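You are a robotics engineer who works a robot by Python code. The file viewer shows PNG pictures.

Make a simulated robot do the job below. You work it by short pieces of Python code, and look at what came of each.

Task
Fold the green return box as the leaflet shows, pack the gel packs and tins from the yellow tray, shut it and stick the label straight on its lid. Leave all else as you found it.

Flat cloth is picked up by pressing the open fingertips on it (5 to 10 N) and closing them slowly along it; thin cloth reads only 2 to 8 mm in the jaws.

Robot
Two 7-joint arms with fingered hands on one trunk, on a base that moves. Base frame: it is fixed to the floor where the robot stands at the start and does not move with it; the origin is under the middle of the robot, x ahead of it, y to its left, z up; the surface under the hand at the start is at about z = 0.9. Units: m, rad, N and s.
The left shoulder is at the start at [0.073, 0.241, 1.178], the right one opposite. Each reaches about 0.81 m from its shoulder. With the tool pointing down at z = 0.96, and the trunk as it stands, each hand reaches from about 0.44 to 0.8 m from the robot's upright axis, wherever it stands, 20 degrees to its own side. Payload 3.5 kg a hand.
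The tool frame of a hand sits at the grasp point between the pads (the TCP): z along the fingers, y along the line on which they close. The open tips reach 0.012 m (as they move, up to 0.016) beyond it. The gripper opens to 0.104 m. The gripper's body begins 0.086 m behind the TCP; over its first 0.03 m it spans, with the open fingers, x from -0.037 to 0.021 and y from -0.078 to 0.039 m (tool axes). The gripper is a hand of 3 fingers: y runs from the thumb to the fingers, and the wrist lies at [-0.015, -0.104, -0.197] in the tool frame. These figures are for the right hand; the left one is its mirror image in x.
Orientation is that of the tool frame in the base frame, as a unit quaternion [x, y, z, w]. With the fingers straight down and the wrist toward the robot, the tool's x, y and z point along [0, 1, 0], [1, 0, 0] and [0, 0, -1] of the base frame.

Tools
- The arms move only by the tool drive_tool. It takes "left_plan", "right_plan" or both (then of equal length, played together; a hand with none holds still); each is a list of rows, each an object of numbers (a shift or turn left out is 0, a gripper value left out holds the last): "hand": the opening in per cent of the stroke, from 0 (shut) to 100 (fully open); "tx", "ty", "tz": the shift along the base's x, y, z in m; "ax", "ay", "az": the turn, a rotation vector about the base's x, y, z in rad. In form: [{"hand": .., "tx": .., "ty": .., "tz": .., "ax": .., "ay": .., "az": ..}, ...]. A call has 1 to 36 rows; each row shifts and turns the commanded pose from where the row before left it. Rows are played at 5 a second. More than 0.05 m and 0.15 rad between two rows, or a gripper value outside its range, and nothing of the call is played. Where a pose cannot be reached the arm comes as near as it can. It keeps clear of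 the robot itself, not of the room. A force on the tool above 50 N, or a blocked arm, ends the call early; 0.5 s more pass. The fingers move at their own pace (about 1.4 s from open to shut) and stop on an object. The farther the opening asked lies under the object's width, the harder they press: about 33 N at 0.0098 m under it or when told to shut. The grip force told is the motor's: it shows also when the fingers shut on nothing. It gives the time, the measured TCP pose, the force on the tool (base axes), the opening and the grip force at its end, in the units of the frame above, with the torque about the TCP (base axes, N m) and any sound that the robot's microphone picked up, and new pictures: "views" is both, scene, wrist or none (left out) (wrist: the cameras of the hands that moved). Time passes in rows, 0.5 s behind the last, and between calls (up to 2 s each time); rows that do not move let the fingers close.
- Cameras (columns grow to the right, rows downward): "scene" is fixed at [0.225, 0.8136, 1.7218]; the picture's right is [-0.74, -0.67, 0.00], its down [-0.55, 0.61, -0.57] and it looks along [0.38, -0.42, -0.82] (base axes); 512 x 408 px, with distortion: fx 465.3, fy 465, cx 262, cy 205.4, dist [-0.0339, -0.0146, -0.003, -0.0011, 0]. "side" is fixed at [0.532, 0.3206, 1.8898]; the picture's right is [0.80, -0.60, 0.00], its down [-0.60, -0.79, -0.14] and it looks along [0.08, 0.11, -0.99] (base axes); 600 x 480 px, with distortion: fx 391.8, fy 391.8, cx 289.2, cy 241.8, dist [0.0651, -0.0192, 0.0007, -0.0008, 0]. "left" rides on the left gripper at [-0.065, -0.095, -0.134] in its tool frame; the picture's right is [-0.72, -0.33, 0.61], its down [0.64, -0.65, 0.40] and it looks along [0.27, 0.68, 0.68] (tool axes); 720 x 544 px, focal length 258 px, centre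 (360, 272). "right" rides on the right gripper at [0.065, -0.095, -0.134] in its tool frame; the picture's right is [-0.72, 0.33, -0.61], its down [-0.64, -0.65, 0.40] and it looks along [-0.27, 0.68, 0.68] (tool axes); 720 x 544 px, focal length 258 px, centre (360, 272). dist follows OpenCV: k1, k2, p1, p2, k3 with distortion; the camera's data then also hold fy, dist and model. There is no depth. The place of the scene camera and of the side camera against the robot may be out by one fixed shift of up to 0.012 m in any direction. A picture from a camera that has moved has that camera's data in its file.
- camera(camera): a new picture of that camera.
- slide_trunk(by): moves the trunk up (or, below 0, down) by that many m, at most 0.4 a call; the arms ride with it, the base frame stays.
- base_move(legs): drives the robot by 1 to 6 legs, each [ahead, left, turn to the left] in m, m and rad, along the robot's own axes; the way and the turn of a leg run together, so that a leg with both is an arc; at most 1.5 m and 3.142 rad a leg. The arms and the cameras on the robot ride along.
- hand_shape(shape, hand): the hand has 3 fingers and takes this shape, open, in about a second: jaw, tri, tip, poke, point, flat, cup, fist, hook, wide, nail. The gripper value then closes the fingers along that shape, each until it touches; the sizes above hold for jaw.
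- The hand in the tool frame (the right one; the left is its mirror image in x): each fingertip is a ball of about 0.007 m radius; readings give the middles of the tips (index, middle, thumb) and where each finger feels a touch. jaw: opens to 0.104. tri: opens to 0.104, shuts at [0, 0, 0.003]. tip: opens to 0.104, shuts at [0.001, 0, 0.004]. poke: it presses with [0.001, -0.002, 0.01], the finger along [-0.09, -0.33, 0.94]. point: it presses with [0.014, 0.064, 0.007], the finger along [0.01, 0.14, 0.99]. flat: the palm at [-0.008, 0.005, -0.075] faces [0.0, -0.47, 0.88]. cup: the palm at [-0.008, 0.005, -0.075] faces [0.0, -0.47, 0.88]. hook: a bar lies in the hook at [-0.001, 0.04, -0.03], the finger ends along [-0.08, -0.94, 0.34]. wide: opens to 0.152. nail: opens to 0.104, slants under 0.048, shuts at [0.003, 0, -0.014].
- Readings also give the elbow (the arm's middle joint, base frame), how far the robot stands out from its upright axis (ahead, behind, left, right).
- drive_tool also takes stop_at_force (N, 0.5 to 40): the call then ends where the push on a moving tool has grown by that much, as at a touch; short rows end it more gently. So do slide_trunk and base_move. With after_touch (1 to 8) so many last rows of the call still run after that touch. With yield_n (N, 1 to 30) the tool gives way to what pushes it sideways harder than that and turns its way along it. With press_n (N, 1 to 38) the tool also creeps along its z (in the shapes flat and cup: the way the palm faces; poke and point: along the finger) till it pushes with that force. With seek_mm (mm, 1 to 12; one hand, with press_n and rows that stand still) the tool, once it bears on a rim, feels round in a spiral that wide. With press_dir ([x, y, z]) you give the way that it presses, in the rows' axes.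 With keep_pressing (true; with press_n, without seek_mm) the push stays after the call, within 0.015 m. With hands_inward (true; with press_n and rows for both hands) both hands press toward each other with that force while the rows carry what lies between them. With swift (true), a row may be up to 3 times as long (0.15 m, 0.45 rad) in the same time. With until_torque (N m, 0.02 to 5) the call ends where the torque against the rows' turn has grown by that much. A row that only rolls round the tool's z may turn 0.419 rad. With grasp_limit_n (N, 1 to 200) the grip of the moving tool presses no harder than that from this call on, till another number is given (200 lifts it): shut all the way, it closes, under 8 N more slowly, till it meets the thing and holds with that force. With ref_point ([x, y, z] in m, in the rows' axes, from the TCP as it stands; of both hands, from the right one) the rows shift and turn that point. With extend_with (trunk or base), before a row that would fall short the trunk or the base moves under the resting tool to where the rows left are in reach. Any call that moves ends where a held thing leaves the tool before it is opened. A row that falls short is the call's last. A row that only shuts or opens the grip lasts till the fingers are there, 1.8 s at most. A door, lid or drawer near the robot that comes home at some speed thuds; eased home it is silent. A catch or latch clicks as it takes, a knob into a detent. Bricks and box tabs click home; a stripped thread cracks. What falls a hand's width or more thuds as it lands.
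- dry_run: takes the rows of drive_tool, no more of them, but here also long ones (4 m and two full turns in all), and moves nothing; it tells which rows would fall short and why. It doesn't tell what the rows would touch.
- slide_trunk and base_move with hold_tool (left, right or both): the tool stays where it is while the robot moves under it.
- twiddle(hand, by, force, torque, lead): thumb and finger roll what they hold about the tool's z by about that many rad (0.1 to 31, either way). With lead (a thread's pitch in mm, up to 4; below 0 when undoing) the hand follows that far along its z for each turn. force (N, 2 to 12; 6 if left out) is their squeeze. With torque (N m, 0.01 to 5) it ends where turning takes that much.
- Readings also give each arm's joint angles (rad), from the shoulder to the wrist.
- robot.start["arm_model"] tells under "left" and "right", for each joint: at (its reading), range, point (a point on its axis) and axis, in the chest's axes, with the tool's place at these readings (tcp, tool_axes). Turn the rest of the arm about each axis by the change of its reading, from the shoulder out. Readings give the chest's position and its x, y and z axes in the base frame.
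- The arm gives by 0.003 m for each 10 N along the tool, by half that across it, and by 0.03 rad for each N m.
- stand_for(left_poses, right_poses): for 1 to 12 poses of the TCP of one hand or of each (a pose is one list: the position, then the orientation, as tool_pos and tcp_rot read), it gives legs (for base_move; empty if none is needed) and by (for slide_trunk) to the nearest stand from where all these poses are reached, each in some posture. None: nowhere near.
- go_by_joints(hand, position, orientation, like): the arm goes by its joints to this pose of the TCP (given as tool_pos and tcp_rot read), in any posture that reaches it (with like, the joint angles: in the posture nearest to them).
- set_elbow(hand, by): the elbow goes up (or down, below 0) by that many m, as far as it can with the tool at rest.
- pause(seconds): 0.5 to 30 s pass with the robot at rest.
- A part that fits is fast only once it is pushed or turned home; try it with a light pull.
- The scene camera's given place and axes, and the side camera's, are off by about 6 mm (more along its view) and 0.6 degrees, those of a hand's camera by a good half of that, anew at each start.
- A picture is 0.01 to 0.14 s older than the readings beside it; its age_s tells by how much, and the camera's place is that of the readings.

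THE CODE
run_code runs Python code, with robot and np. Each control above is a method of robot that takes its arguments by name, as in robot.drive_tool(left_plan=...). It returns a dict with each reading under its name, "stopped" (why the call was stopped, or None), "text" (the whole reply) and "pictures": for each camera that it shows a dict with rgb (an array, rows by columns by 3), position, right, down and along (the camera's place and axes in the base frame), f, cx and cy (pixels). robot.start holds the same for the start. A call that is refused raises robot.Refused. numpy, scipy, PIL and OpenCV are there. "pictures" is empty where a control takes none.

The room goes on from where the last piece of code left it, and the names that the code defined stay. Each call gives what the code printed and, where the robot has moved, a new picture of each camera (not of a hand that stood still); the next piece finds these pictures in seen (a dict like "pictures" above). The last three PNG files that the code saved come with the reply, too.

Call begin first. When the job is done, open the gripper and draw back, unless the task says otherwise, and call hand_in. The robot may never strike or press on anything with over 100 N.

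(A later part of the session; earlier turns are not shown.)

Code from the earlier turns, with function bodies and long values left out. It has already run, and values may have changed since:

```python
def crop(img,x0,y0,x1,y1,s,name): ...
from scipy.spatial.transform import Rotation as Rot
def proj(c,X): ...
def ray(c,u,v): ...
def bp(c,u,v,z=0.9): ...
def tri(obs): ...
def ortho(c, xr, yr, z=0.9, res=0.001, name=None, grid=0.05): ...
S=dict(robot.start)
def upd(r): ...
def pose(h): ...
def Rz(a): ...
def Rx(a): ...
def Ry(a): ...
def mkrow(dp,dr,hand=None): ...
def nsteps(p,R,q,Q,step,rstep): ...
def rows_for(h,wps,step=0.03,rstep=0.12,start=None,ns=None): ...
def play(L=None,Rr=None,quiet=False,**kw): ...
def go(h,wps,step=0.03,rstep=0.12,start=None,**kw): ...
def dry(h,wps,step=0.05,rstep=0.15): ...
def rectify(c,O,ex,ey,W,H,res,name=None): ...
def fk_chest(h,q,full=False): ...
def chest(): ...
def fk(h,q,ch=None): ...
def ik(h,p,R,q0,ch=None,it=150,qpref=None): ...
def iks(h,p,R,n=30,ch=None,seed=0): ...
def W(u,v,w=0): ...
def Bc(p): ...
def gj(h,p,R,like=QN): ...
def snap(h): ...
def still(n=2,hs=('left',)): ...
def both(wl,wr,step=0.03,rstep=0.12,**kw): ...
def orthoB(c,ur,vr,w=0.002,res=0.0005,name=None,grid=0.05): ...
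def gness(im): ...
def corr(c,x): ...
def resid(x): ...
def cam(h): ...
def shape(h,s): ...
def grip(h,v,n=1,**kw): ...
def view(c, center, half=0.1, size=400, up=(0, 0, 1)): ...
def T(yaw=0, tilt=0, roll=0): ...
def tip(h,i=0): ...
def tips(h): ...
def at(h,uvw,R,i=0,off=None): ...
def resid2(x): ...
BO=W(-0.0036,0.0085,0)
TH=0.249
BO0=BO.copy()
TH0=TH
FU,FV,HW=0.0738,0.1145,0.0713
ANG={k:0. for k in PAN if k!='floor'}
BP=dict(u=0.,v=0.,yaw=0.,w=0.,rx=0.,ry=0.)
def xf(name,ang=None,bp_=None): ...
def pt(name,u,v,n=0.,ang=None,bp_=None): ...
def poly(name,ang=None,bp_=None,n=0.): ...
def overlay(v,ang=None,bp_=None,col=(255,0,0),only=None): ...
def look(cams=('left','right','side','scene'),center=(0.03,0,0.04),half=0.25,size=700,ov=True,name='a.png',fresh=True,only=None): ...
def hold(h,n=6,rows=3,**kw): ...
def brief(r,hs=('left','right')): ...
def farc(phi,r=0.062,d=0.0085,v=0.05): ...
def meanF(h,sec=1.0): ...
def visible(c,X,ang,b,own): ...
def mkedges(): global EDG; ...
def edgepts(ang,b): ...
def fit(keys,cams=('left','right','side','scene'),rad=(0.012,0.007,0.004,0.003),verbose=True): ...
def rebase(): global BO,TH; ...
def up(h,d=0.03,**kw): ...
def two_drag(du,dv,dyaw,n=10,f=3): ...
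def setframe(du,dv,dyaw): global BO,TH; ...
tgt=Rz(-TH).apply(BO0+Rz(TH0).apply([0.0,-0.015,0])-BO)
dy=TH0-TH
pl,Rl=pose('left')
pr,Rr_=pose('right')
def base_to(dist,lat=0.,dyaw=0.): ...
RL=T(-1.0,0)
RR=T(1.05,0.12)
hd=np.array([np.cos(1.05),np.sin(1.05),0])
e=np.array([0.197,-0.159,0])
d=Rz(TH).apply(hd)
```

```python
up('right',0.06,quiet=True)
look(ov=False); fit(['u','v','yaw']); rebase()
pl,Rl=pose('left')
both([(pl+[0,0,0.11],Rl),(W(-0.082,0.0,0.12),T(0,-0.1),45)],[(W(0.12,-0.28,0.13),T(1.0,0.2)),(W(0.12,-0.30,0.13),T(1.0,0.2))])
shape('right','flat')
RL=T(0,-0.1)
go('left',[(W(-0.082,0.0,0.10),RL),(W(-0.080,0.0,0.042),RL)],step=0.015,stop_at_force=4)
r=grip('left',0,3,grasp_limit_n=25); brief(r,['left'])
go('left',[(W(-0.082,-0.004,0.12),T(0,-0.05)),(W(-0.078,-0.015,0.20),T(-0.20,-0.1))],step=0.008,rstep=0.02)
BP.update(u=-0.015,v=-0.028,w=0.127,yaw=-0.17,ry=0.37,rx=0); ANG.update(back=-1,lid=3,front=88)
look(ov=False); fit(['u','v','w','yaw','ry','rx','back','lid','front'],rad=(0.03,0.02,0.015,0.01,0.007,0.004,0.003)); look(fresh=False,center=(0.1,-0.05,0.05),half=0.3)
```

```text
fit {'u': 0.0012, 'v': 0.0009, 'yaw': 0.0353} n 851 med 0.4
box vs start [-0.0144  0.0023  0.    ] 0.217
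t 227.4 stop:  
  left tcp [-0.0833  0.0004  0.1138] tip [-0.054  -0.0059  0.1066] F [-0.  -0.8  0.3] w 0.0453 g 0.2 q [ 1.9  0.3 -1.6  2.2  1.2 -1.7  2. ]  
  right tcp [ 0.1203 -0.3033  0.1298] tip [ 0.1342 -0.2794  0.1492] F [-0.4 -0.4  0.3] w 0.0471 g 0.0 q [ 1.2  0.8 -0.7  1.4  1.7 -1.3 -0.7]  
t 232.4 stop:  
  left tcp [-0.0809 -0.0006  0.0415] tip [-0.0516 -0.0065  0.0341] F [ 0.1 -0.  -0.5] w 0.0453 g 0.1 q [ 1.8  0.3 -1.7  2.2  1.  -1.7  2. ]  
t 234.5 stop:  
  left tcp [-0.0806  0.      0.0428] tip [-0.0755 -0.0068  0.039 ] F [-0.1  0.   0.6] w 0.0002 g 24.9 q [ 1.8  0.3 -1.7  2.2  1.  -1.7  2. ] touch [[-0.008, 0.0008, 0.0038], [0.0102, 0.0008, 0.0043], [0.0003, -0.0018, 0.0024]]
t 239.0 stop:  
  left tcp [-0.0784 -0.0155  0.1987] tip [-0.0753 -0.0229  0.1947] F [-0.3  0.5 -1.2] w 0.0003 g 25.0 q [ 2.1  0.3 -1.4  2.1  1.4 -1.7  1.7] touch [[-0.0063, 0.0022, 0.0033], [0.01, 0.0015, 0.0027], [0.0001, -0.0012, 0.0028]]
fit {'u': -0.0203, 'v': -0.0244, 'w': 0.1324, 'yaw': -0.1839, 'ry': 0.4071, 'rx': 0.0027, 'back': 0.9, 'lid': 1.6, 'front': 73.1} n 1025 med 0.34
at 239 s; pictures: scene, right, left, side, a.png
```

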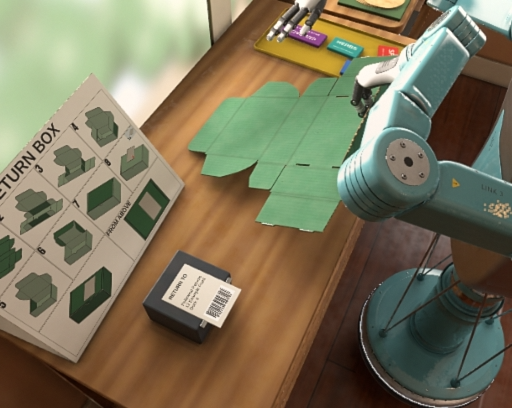

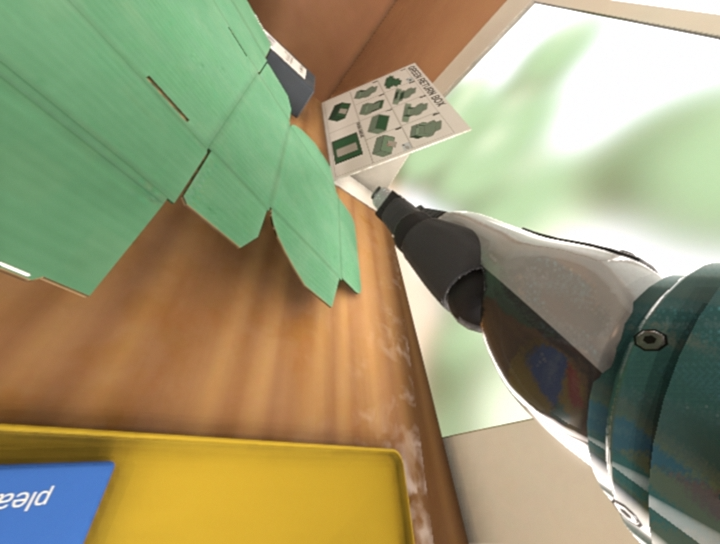

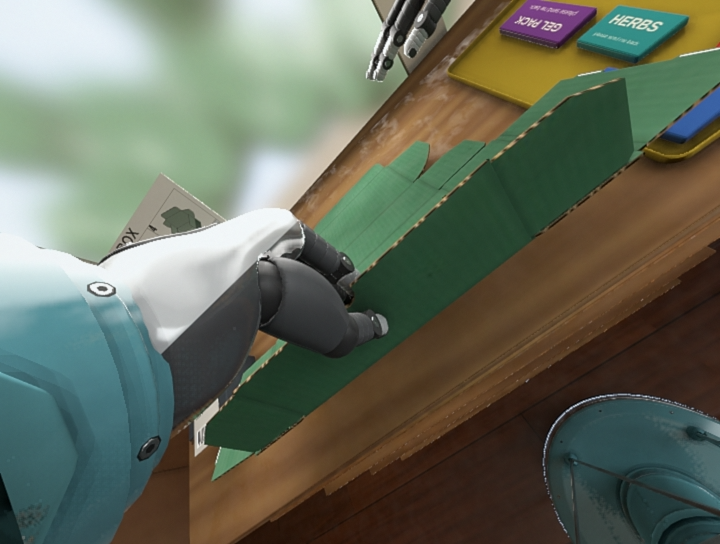

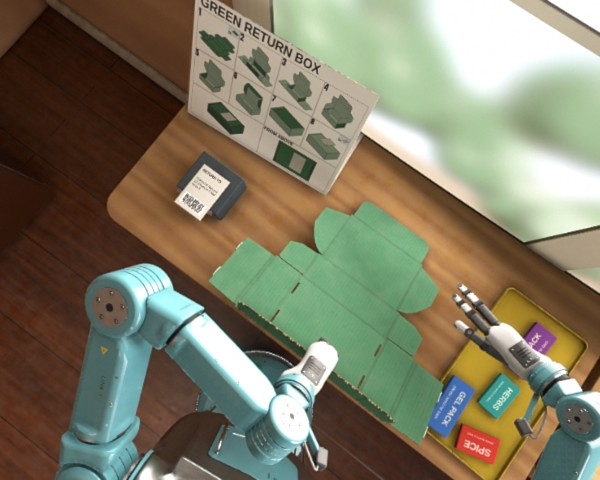

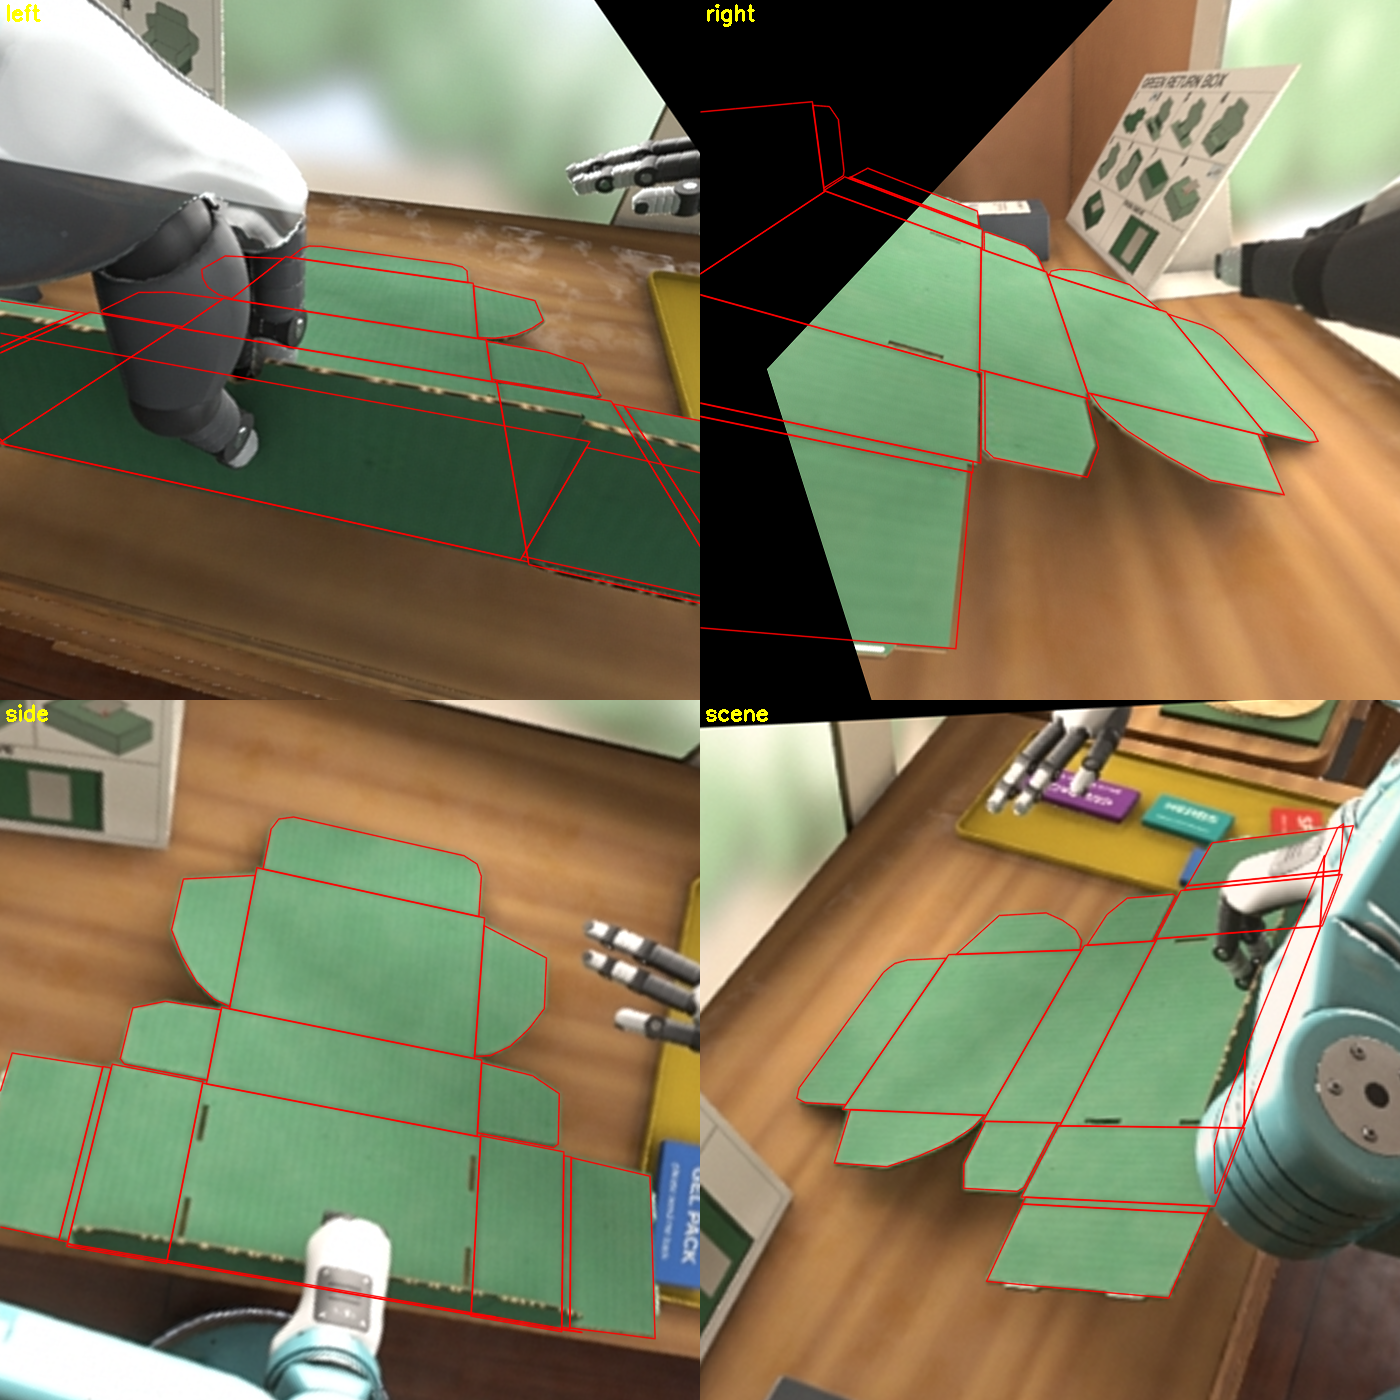

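```python
rebase(); ANG['front']=88
print('pinch',Bc(pose('left')[0]))
for k in('wingR','ebR','inR'): print(k,np.array([Bc(p) for p in poly(k)]).round(3).tolist())
RR=T(1.35,0.28)
def camB(h,p,R): return Bc(p+R.apply([0.065 if h=='right' else -0.065,-0.095,-0.134]))
wps=[at('right',(0.19,-0.22,0.08),RR,1),at('right',(0.19,-0.205,0.018),RR,1),at('right',(0.195,-0.12,0.016),RR,1)]
for w in wps: print(camB('right',*w))
dry('right',wps+[at('right',(0.215,-0.09,0.06),T(1.35,0.55),1)])
go('right',wps[:2],step=0.015)
go('right',wps[2:],step=0.01,stop_at_force=3)
print(tips('right'))
look(ov=False,center=(0.15,-0.12,0.04),half=0.2,cams=('right','scene','side'),size=500)
```

```text
box vs start [-0.0289 -0.0259  0.    ] 0.033
pinch [-0.0588 -0.0019  0.1987]
wingR [[0.136, -0.105, 0.076], [0.139, -0.119, 0.075], [0.151, -0.136, 0.07], [0.171, -0.152, 0.063], [0.193, -0.165, 0.055], [0.242, -0.165, 0.036], [0.261, -0.105, 0.029]]
ebR [[0.071, -0.111, 0.103], [0.071, -0.177, 0.103], [0.074, -0.181, 0.101], [0.118, -0.181, 0.084], [0.129, -0.157, 0.079], [0.131, -0.111, 0.078]]
inR [[-0.065, -0.193, 0.162], [-0.062, -0.262, 0.16], [0.062, -0.261, 0.106], [0.065, -0.192, 0.105]]
[ 0.0672 -0.423   0.1349]
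[ 0.0672 -0.408   0.0729]
[ 0.0722 -0.323   0.0709]
every row is in reach
right fingertips at the last pose, as now bent (base frame): [[0.764, 0.171, 0.961], [0.785, 0.183, 0.961], [0.738, 0.124, 0.959]]
t 242.0 stop:  
  right tcp [ 0.1589 -0.295  -0.0289] tip [ 0.1672 -0.2086  0.0223] F [-0.  -0.4  0. ] w 0.0 g 0.1 q [ 0.9  0.9 -0.6  1.2  1.9 -1.3 -1.3]  
t 245.7 stop:  
  right tcp [ 0.1642 -0.2108 -0.0328] tip [ 0.1726 -0.1244  0.0184] F [-0.  -0.1  1. ] w 0.0 g 0.0 q [ 0.9  0.7 -0.7  1.3  1.8 -1.1 -1.1]  
[[ 0.1726 -0.1244  0.0184]
 [ 0.1955 -0.1189  0.0151]
 [ 0.1338 -0.1613  0.0281]]
at 246 s; pictures: scene, right, side, a.png
```

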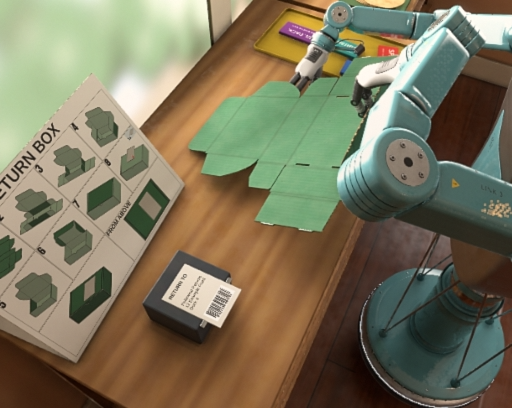

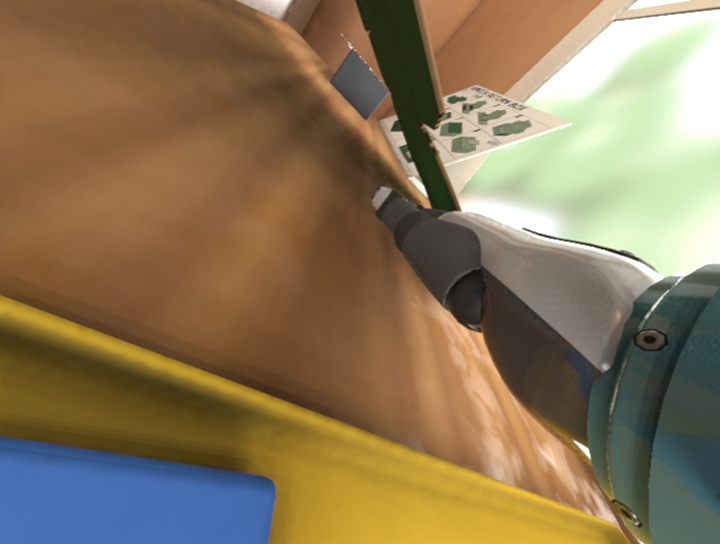

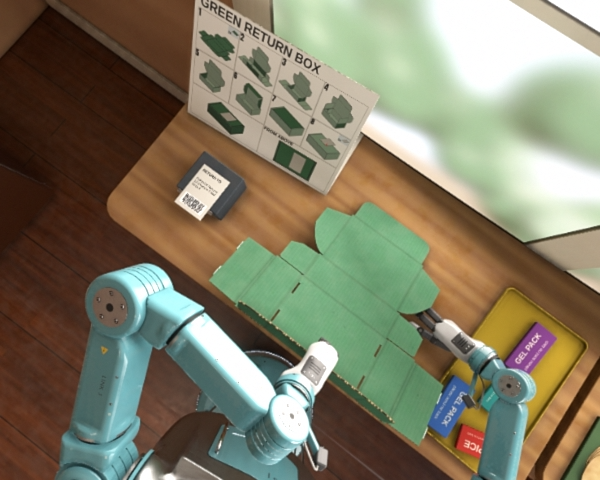

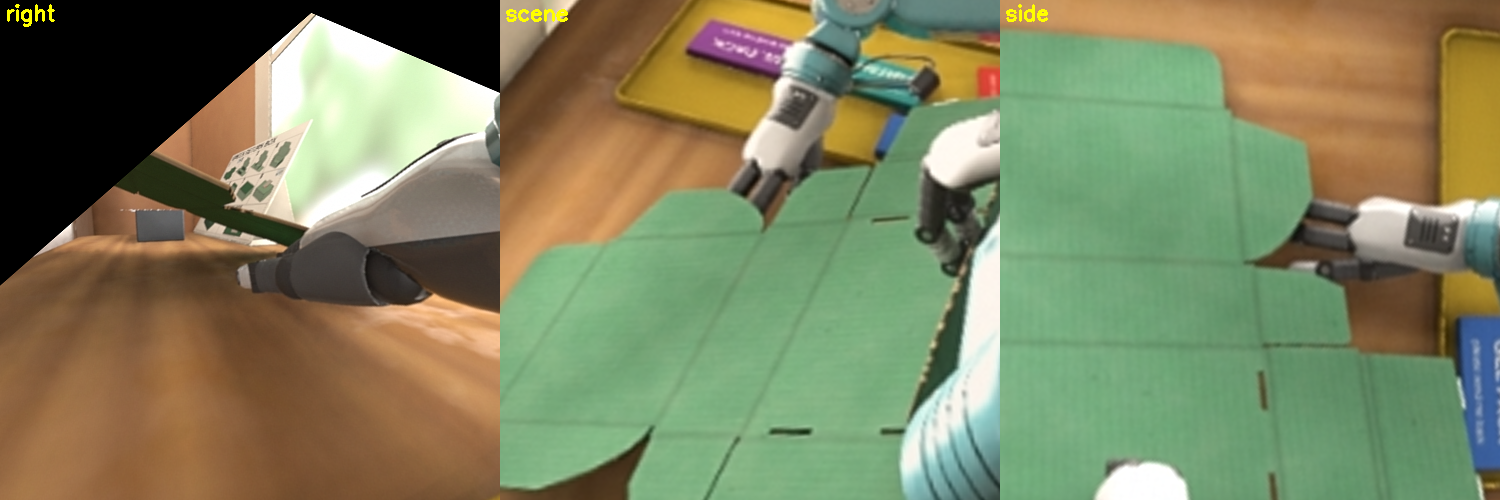

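```python
go('right',[at('right',(0.205,-0.11,0.035),T(1.35,0.42),1),at('right',(0.225,-0.095,0.056),T(1.35,0.56),1)],step=0.008,rstep=0.04)
print(tips('right'),camB('right',*pose('right')))
pl,Rl=pose('left')
go('left',[(W(-0.066,-0.002,0.055),Rl)],step=0.008)
go('left',[(W(-0.068,-0.002,0.044),Rl)],step=0.003,stop_at_force=2.5)
BP.update(u=0.012,v=0,w=0.014,yaw=0,ry=-0.19,rx=0); ANG.update(back=0,lid=0,front=95)
look(ov=False); fit(['u','v','w','yaw','ry','rx','back','lid','front'],rad=(0.03,0.02,0.015,0.01,0.007,0.004,0.003)); look(fresh=False,center=(0.1,-0.05,0.05),half=0.3)
```

```text
t 248.0 stop:  
  right tcp [ 0.1961 -0.1719 -0.0162] tip [ 0.2007 -0.1016  0.0559] F [ 0.1 -0.7 -1. ] w 0.0 g 0.1 q [ 0.9  0.6 -0.6  1.   1.9 -1.1 -1.4] touch [-, [-0.0126, 0.0777, -0.0579], -]
[[ 0.2007 -0.1016  0.0559]
 [ 0.2242 -0.0955  0.0568]
 [ 0.1615 -0.1393  0.0533]] [ 0.0992 -0.3049  0.0481]
t 252.1 stop:  
  left tcp [-0.065  -0.0011  0.0544] tip [-0.0615 -0.0075  0.0514] F [-0.7 -0.3  0.4] w 0.0003 g 25.0 q [ 1.8  0.3 -1.7  2.3  1.  -1.5  1.8] touch [[-0.0056, 0.0002, 0.0043], [0.0099, -0.001, 0.0031], [-0.0002, -0.0037, 0.002]]
t 253.4 stop:  
  left tcp [-0.0684 -0.0008  0.0444] tip [-0.0649 -0.0073  0.0414] F [0.8 0.1 0.9] w 0.0003 g 24.4 q [ 1.8  0.3 -1.7  2.3  1.  -1.5  1.9] touch [[-0.0067, 0.0, 0.004], [0.0109, -0.0011, 0.0029], [-0.0001, -0.0049, 0.0019]]
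fit {'u': 0.006, 'v': -0.0025, 'w': 0.0201, 'yaw': -0.0124, 'ry': -0.2584, 'rx': -0.0247, 'back': -1.6, 'lid': 2.2, 'front': 101.0} n 878 med 0.33
at 253 s; pictures: scene, right, left, side, a.png
```

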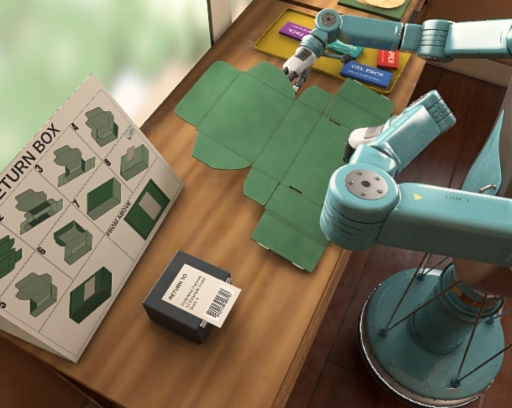

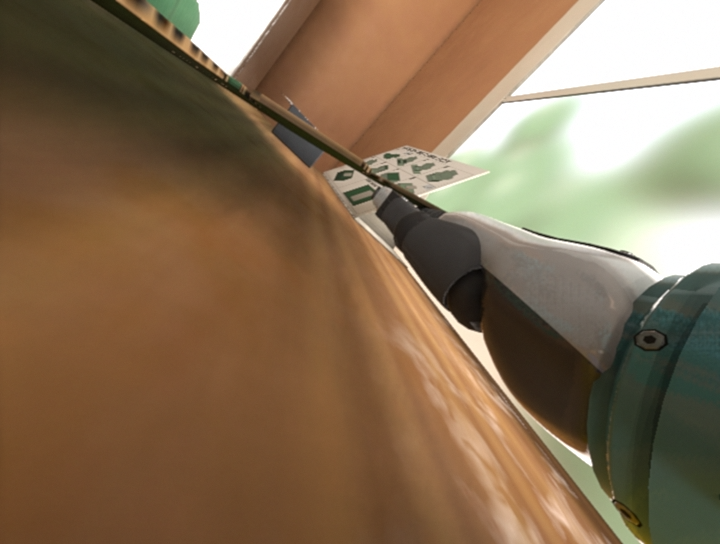

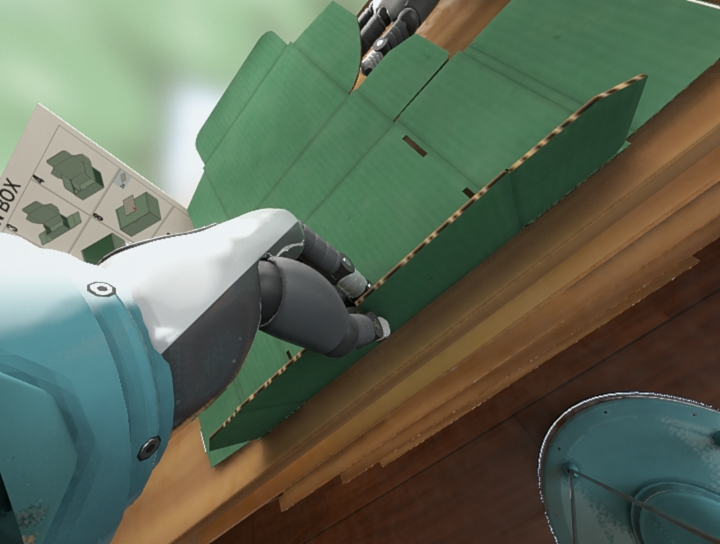

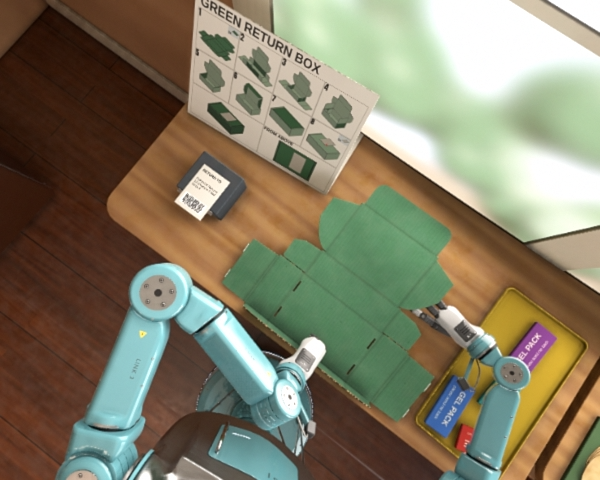

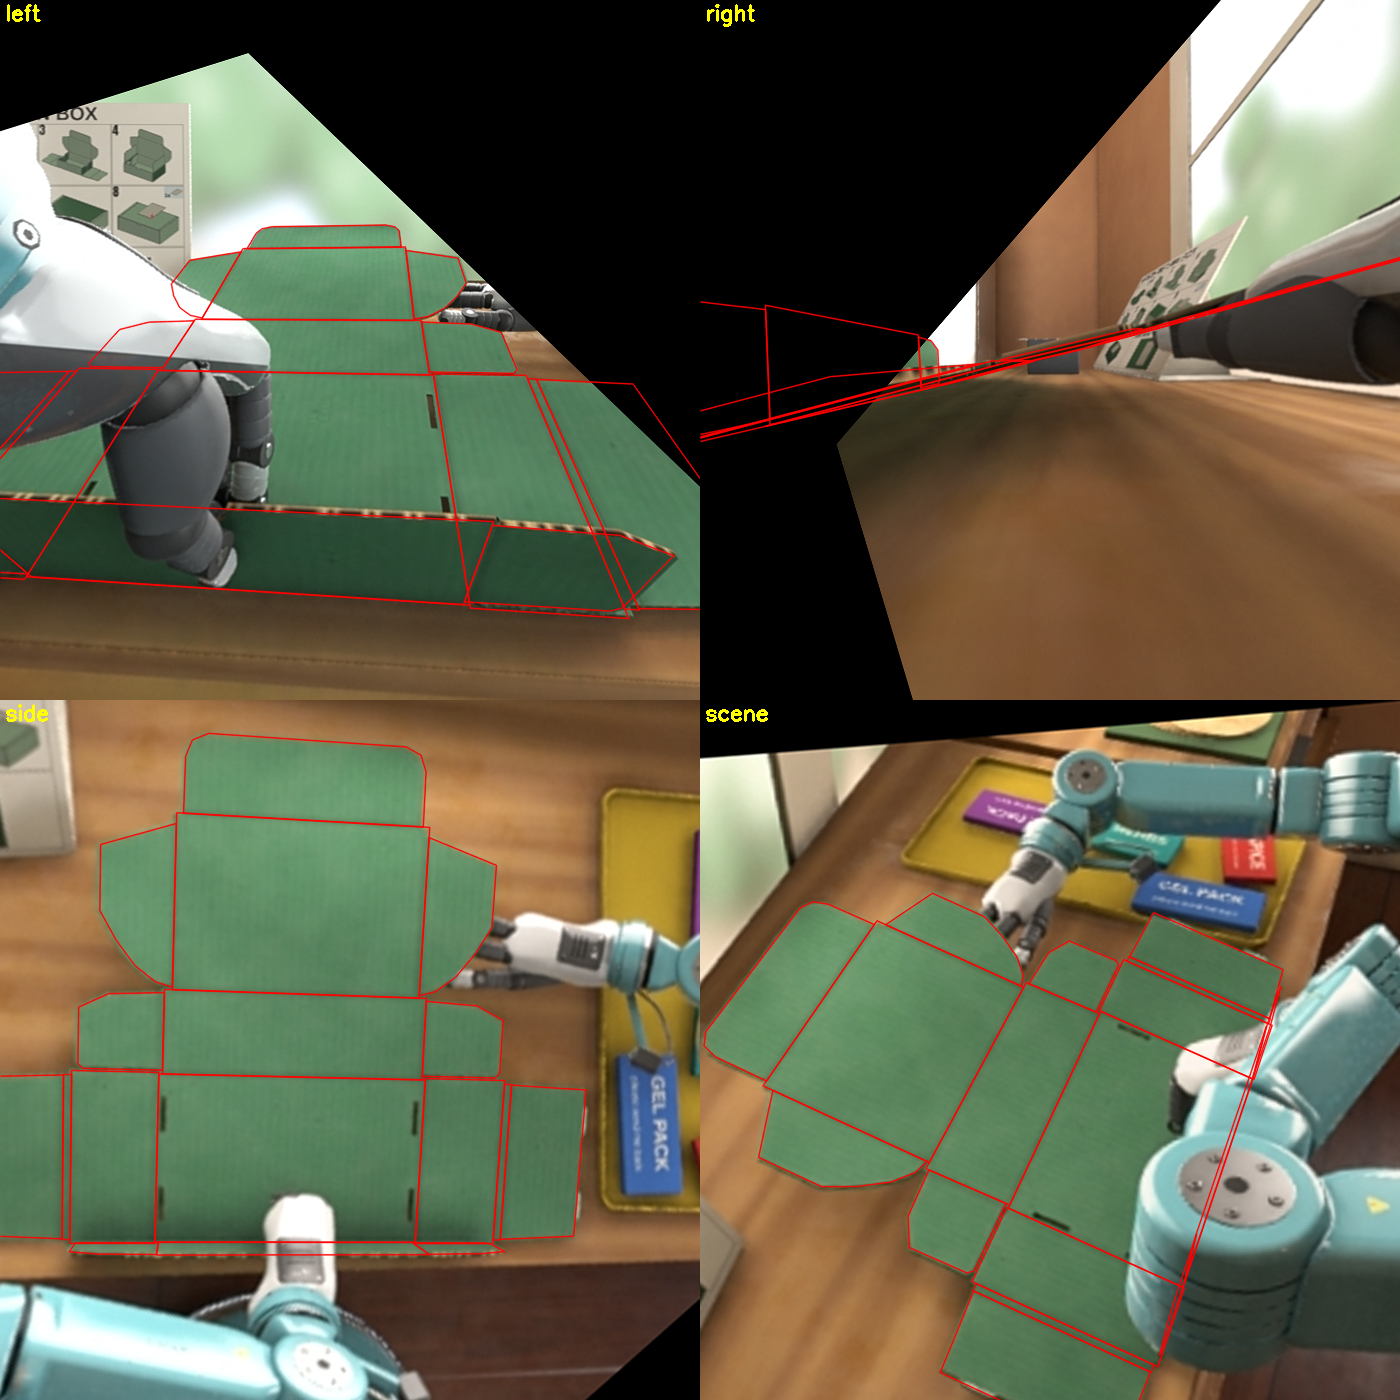

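```python
grip('left',55,3,grasp_limit_n=200)
up('left',0.08,quiet=True)
ANG['front']=84
look(ov=False); fit(['u','v','w','yaw','ry','rx','back','lid','front'],rad=(0.02,0.012,0.007,0.004,0.003))
if abs(BP['yaw'])<0.1 and BP['ry']<-0.15:
    rebase()
    RL=T(-1.0,0)
    go('left',[(W(0.0,0.0,0.13),RL,0)]); still(4)
    go('left',[(W(0.028,-0.03,0.05),RL)])
    go('left',[(W(0.028,-0.03,0.016),RL)],step=0.003)
    hold('left',12,rows=5)
    BP.update(u=0.003,w=0,ry=0,rx=0); ANG.update(back=22,lid=5)
    look(ov=False); fit(['u','v','yaw','back','lid','wingR'],rad=(0.03,0.02,0.012,0.007,0.004,0.003))
    brief(upd(robot.pause(seconds=0.6)))
look(fresh=False,center=(0.1,-0.05,0.05),half=0.3)
```

```text
fit {'u': -0.0055, 'v': 0.01, 'w': 0.0244, 'yaw': -0.0251, 'ry': -0.203, 'rx': -0.0368, 'back': -1.5, 'lid': 2.0, 'front': 94.1} n 889 med 0.36
box vs start [-0.0347 -0.016   0.    ] 0.008
t 260.3 stop:  
  left tcp [0.0029 0.0006 0.1288] tip [ 0.0007 -0.0062  0.1245] F [ 0.1  0.5 -0.2] w 0.0 g 0.2 q [ 1.8  0.6 -1.5  2.   1.5 -1.   0.3]  
t 262.7 stop:  
  left tcp [ 0.0264 -0.0309  0.0505] tip [ 0.0229 -0.0363  0.0465] F [ 0.3  0.4 -1.1] w 0.0 g 32.8 q [ 1.7  0.4 -1.6  1.9  1.3 -0.9  0.3]  
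t 265.6 stop:  
  left tcp [ 0.0296 -0.0306  0.018 ] tip [ 0.025  -0.0348  0.0148] F [1.1 1.1 5.8] w 0.0 g 33.1 q [ 1.6  0.4 -1.6  1.8  1.3 -0.9  0.3]  
t 267.1 stop:  
  left tcp [ 0.0302 -0.0301  0.0137] tip [ 0.0256 -0.0343  0.0105] F [ 2.7  1.1 10.4] w 0.0 g 33.1 q [ 1.6  0.4 -1.6  1.8  1.2 -0.8  0.3]  
fit {'u': -0.0025, 'v': 0.0039, 'yaw': 0.0258, 'back': 24.7, 'lid': 2.3, 'wingR': 17.5} n 1006 med 0.43
t 268.3 stop:  
  left tcp [ 0.03   -0.0303  0.0135] tip [ 0.0247 -0.0335  0.0108] F [ 1.8  1.8 12.7] w 0.0 g 32.7 q [ 1.6  0.4 -1.6  1.8  1.2 -0.8  0.3]  
  right tcp [ 0.207  -0.177  -0.0162] tip [ 0.209  -0.1071  0.0593] F [ 0.6 -0.6 -1. ] w 0.0962 g 0.1 q [ 0.9  0.6 -0.6  1.   2.  -1.1 -1.4] touch [[0.0161, 0.0921, -0.0462], -, -]
at 268 s; pictures: scene, right, left, side, a.png
```

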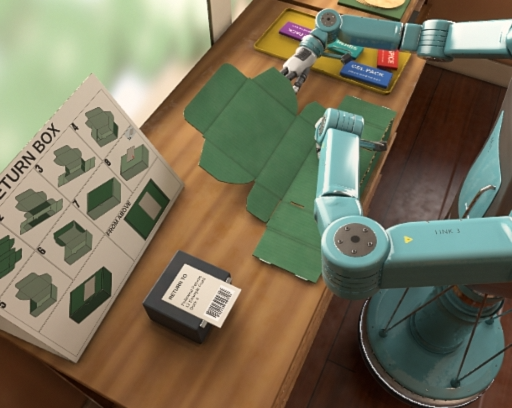

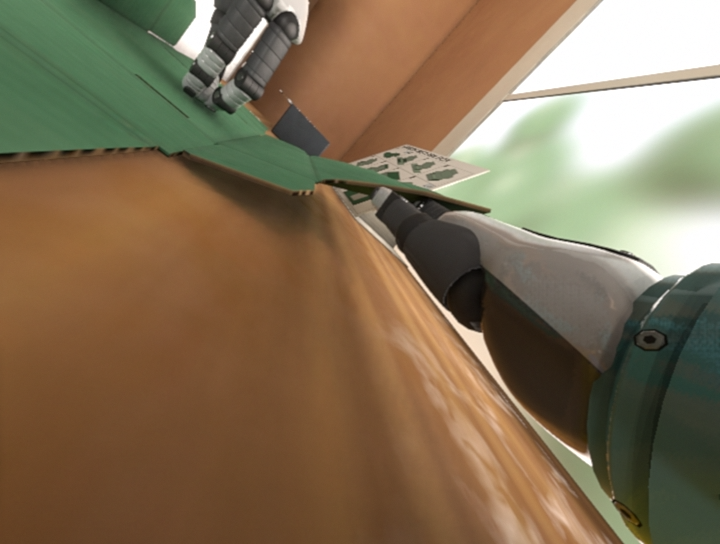

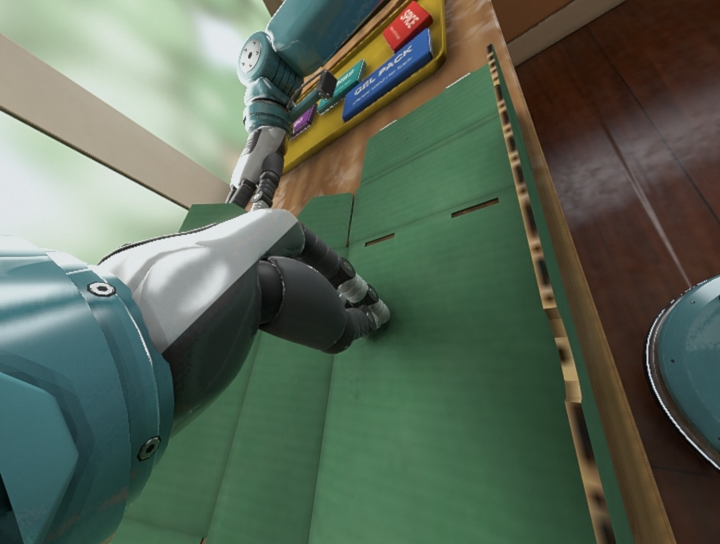

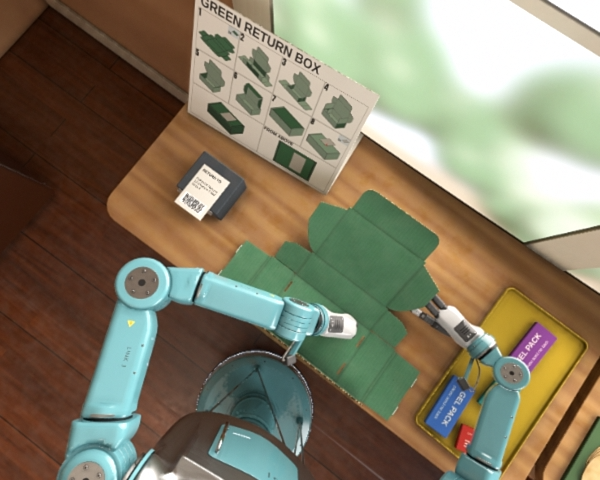

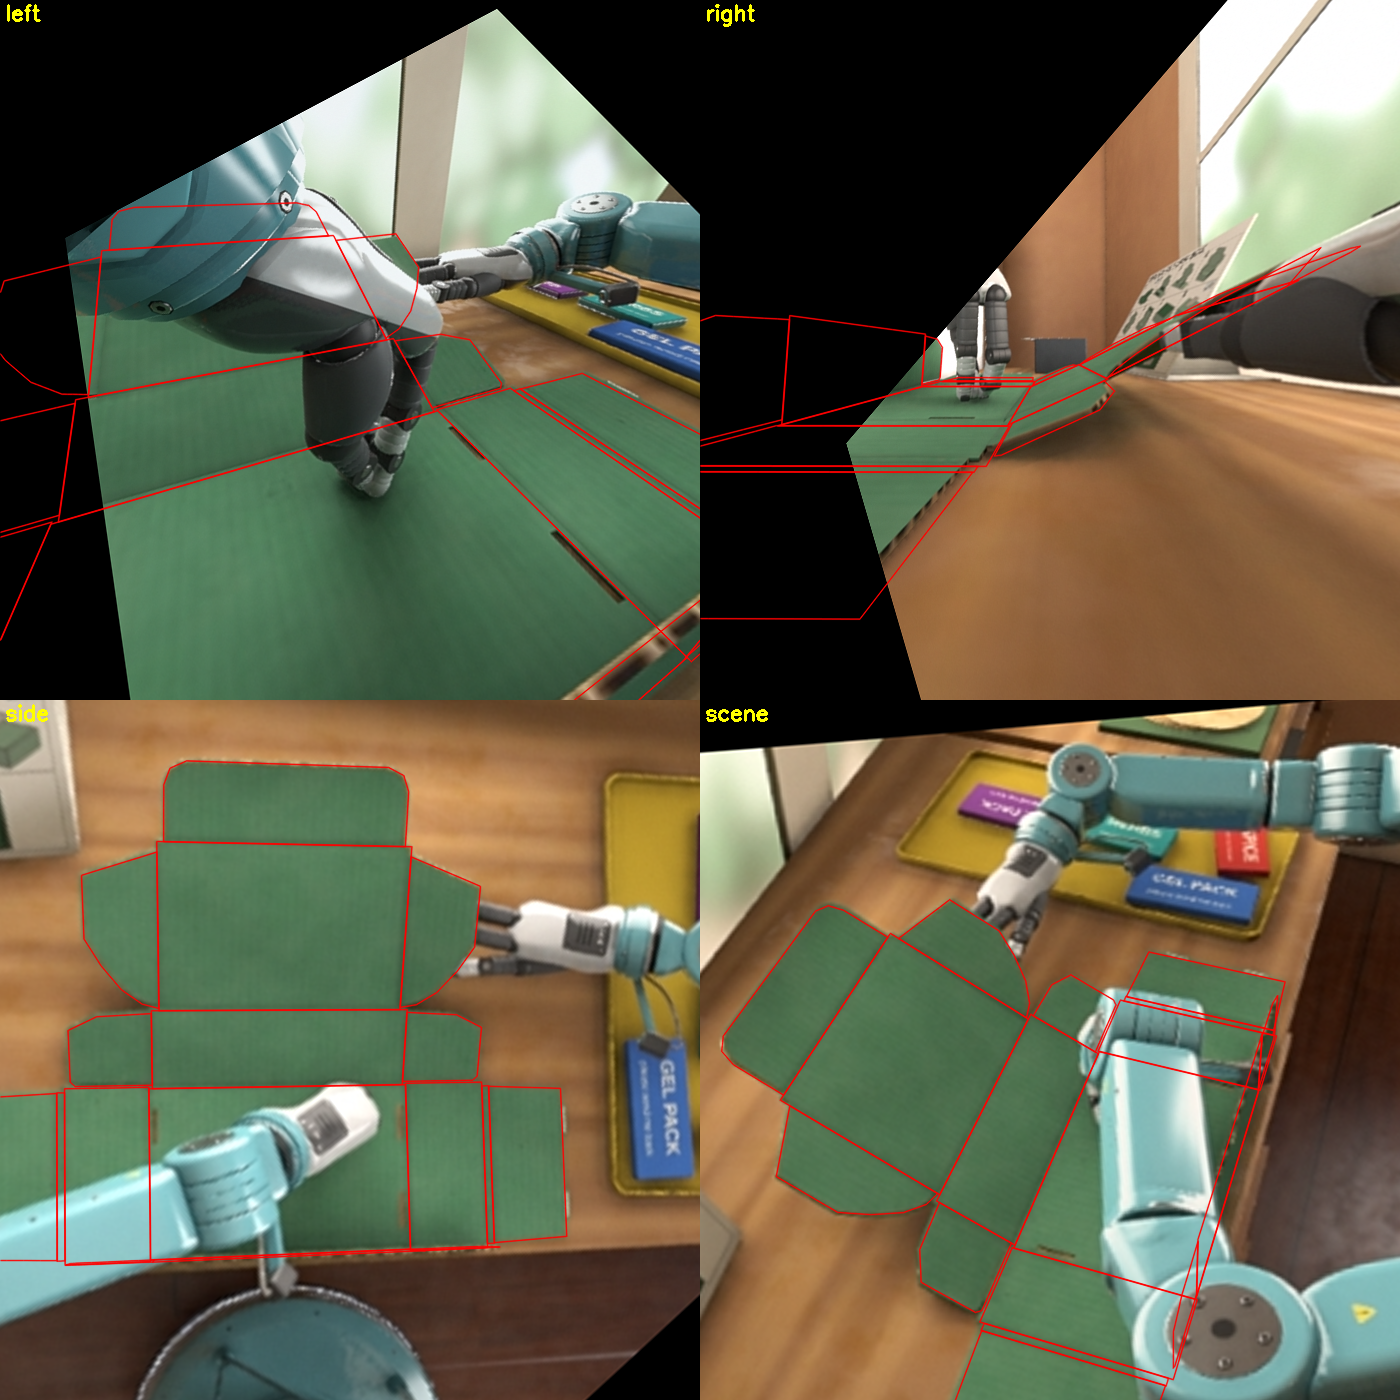

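```python
rebase()
def about(p,R,c,axis,deg):
    Q=Rot.from_rotvec(np.array(axis)*np.radians(deg)); return (c+Q.apply(p-c),Q*R)
def Vb(u,v,w): return Rz(TH).apply([u,v,w])
pr,Rr_=pose('right'); hc=W(FU,0,0.002); hax=Vb(0,-1,0)
PB=(pr+Vb(-0.012,0.03,-0.004),Rr_)
wps=[PB]+[about(*PB,hc,hax,a) for a in range(5,55,5)]
go('right',wps[:6],step=0.008,stop_at_force=7); print(meanF('right'),tips('right'))
ANG.update(back=50); look(ov=False); fit(['u','v','yaw','back','lid','wingR'],rad=(0.03,0.02,0.012,0.007,0.004,0.003))
go('right',wps[6:],step=0.008,stop_at_force=7); print(meanF('right'),tips('right'),camB('right',*pose('right')))
ANG['back']+=25; look(ov=False); fit(['u','v','yaw','back','lid','wingR'],rad=(0.03,0.02,0.012,0.007,0.004,0.003))
look(fresh=False,center=(0.08,-0.0,0.09),half=0.28)
```

```text
box vs start [-0.0373 -0.0122  0.    ] 0.033
t 272.2 stop:  
  right tcp [ 0.1911 -0.1568  0.0326] tip [ 0.1647 -0.0873  0.1014] F [ 2.5 -4.7 -0.7] w 0.0003 g 0.1 q [ 0.7  0.7 -0.5  1.5  1.9 -0.8 -1.5] touch [[0.016, 0.1002, -0.0313], -, [0.0472, 0.0607, -0.0482]]
[ 1.9053 -0.9694 -2.1   ] [[ 0.163  -0.0877  0.0994]
 [ 0.1863 -0.0816  0.1102]
 [ 0.13   -0.1253  0.0809]]
fit {'u': -0.0057, 'v': 0.0042, 'yaw': 0.0784, 'back': 50.9, 'lid': 4.5, 'wingR': 27.9} n 1025 med 0.36
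t 275.7 stop:  
  right tcp [ 0.1681 -0.1582  0.0782] tip [ 0.1149 -0.0894  0.1252] F [ 1.1 -5.8 -3.6] w 0.096 g 0.0 q [ 0.5  0.7 -0.3  1.8  1.9 -0.7 -1.9] touch [[0.0165, 0.0922, -0.0426], -, [0.048, 0.0619, -0.0481]]
[ 2.0639 -5.8052 -2.9   ] [[ 0.1117 -0.0884  0.1294]
 [ 0.1307 -0.0822  0.1457]
 [ 0.0924 -0.1264  0.0958]] [ 0.0576 -0.2921  0.0454]
fit {'u': -0.0053, 'v': 0.0054, 'yaw': 0.0963, 'back': 77.4, 'lid': 5.4, 'wingR': 27.3} n 999 med 0.37
at 277 s; pictures: scene, right, side, a.png
```

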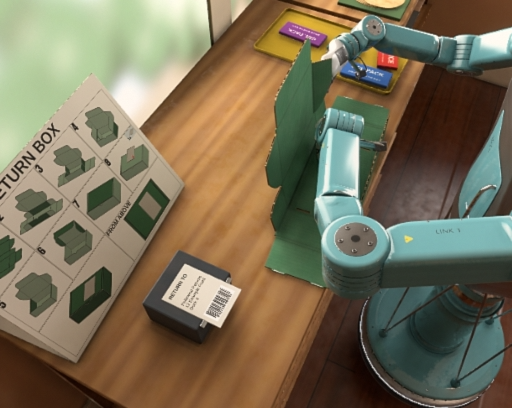

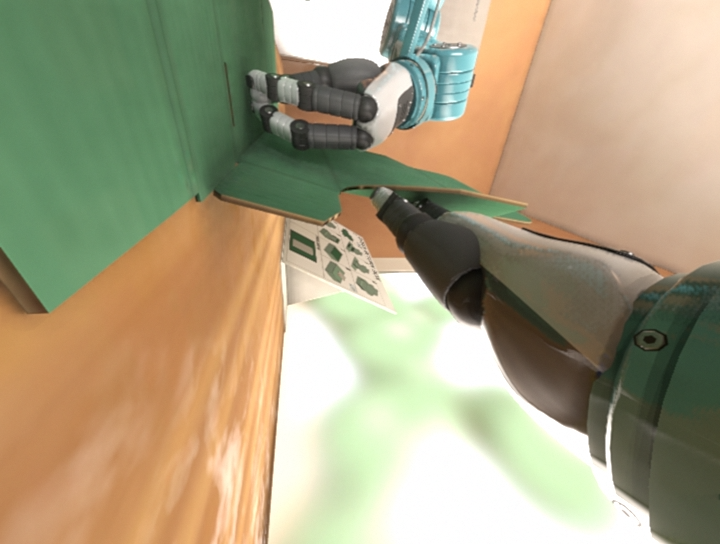

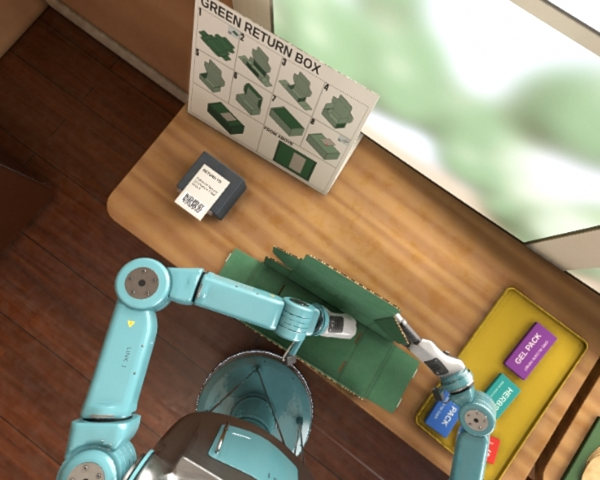

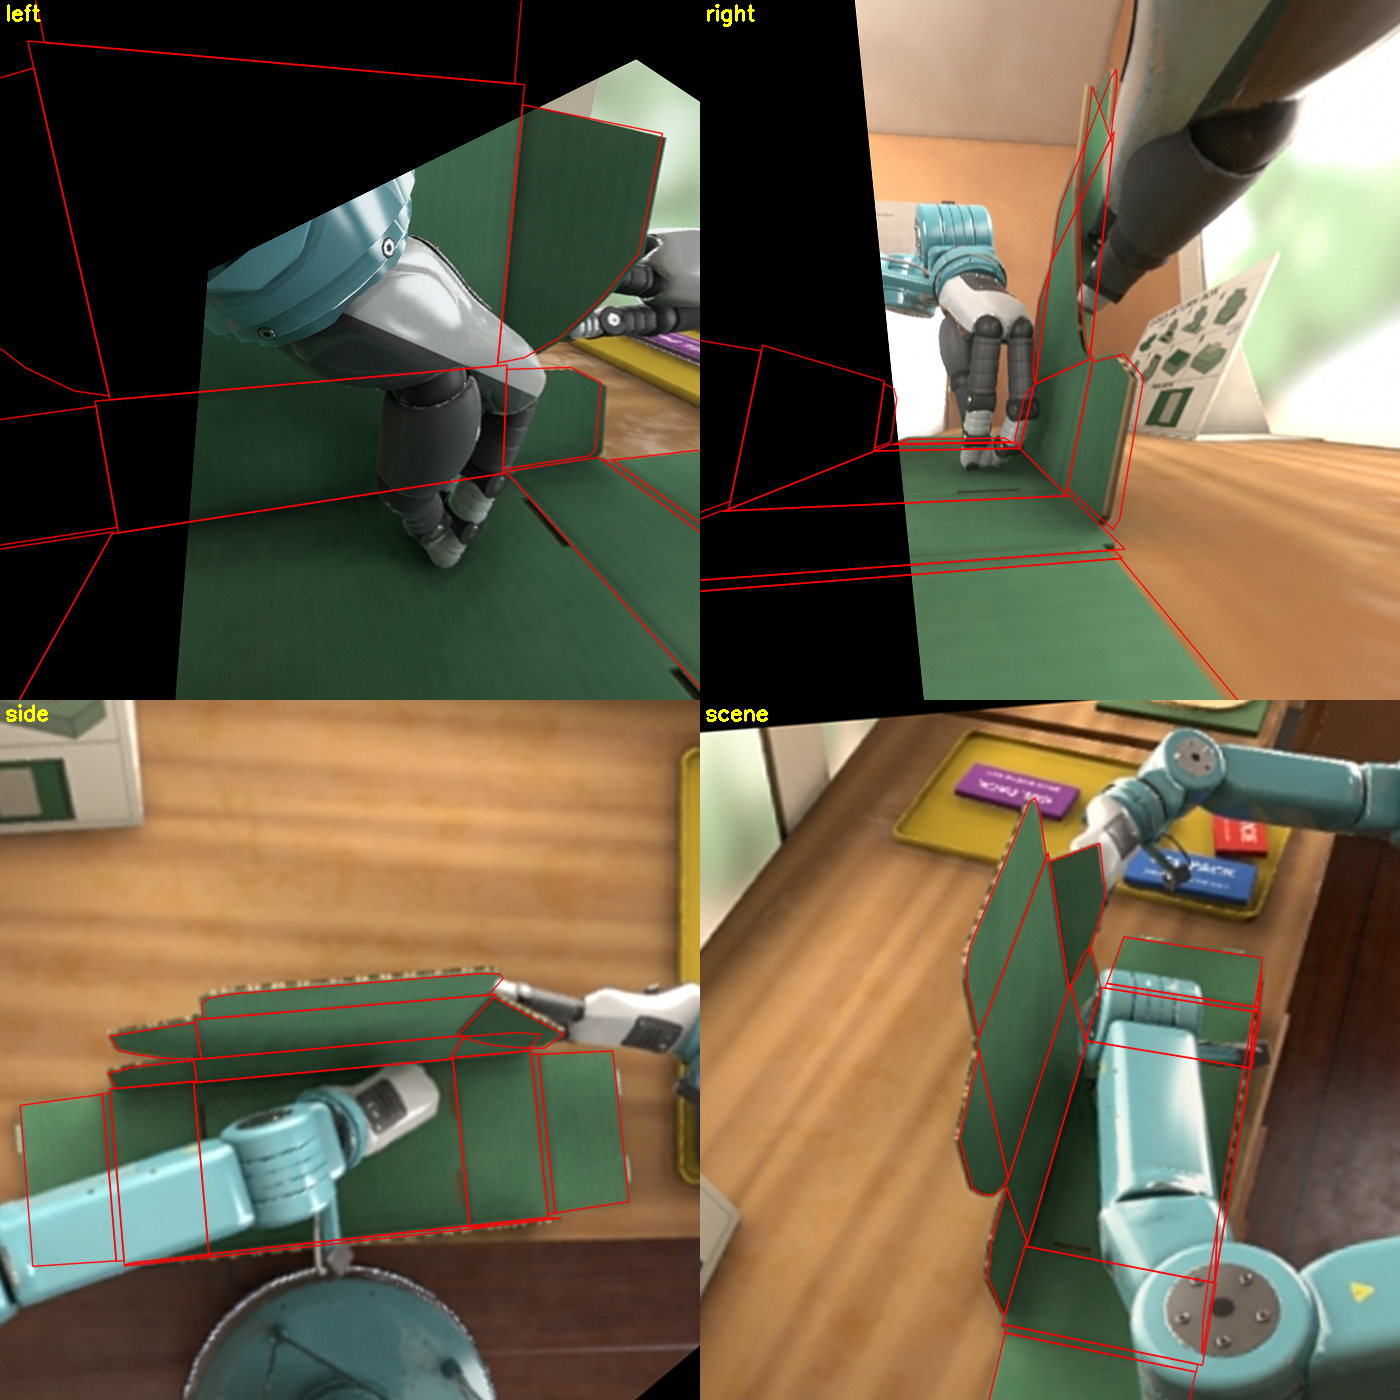

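```python
pr,Rr_=pose('right')
P_=(pr+Vb(0.005,-0.02,0),Rr_)
go('right',[P_]+[about(*P_,hc,hax,-a) for a in range(8,48,8)],step=0.012)
pr,Rr_=pose('right')
go('right',[(pr+Vb(0.0,-0.10,0.015),Rr_),(W(0.08,-0.30,0.14),T(1.0,0.2))],step=0.02)
ANG.update(back=47,lid=0,wingR=0); look(ov=False); fit(['u','v','yaw','back','lid','wingR'],rad=(0.03,0.02,0.012,0.007,0.004,0.003))
look(fresh=False,center=(0.08,-0.0,0.09),half=0.28)
```

```text
t 280.2 stop:  
  right tcp [ 0.1989 -0.1746 -0.003 ] tip [ 0.191  -0.1053  0.0678] F [ 0.4 -0.   0.3] w 0.0959 g 0.0 q [ 0.8  0.6 -0.6  1.2  1.9 -1.  -1.4]  
t 283.7 stop:  
  right tcp [ 0.0808 -0.3008  0.1392] tip [ 0.119  -0.2196  0.1819] F [ 0.3 -0.2  0. ] w 0.0959 g 0.1 q [ 0.9  1.3 -0.5  2.   1.8 -1.  -0.3]  
fit {'u': -0.006, 'v': 0.0063, 'yaw': 0.0957, 'back': 43.6, 'lid': -1.7, 'wingR': 14.2} n 1074 med 0.39
at 284 s; pictures: scene, right, side, a.png
```

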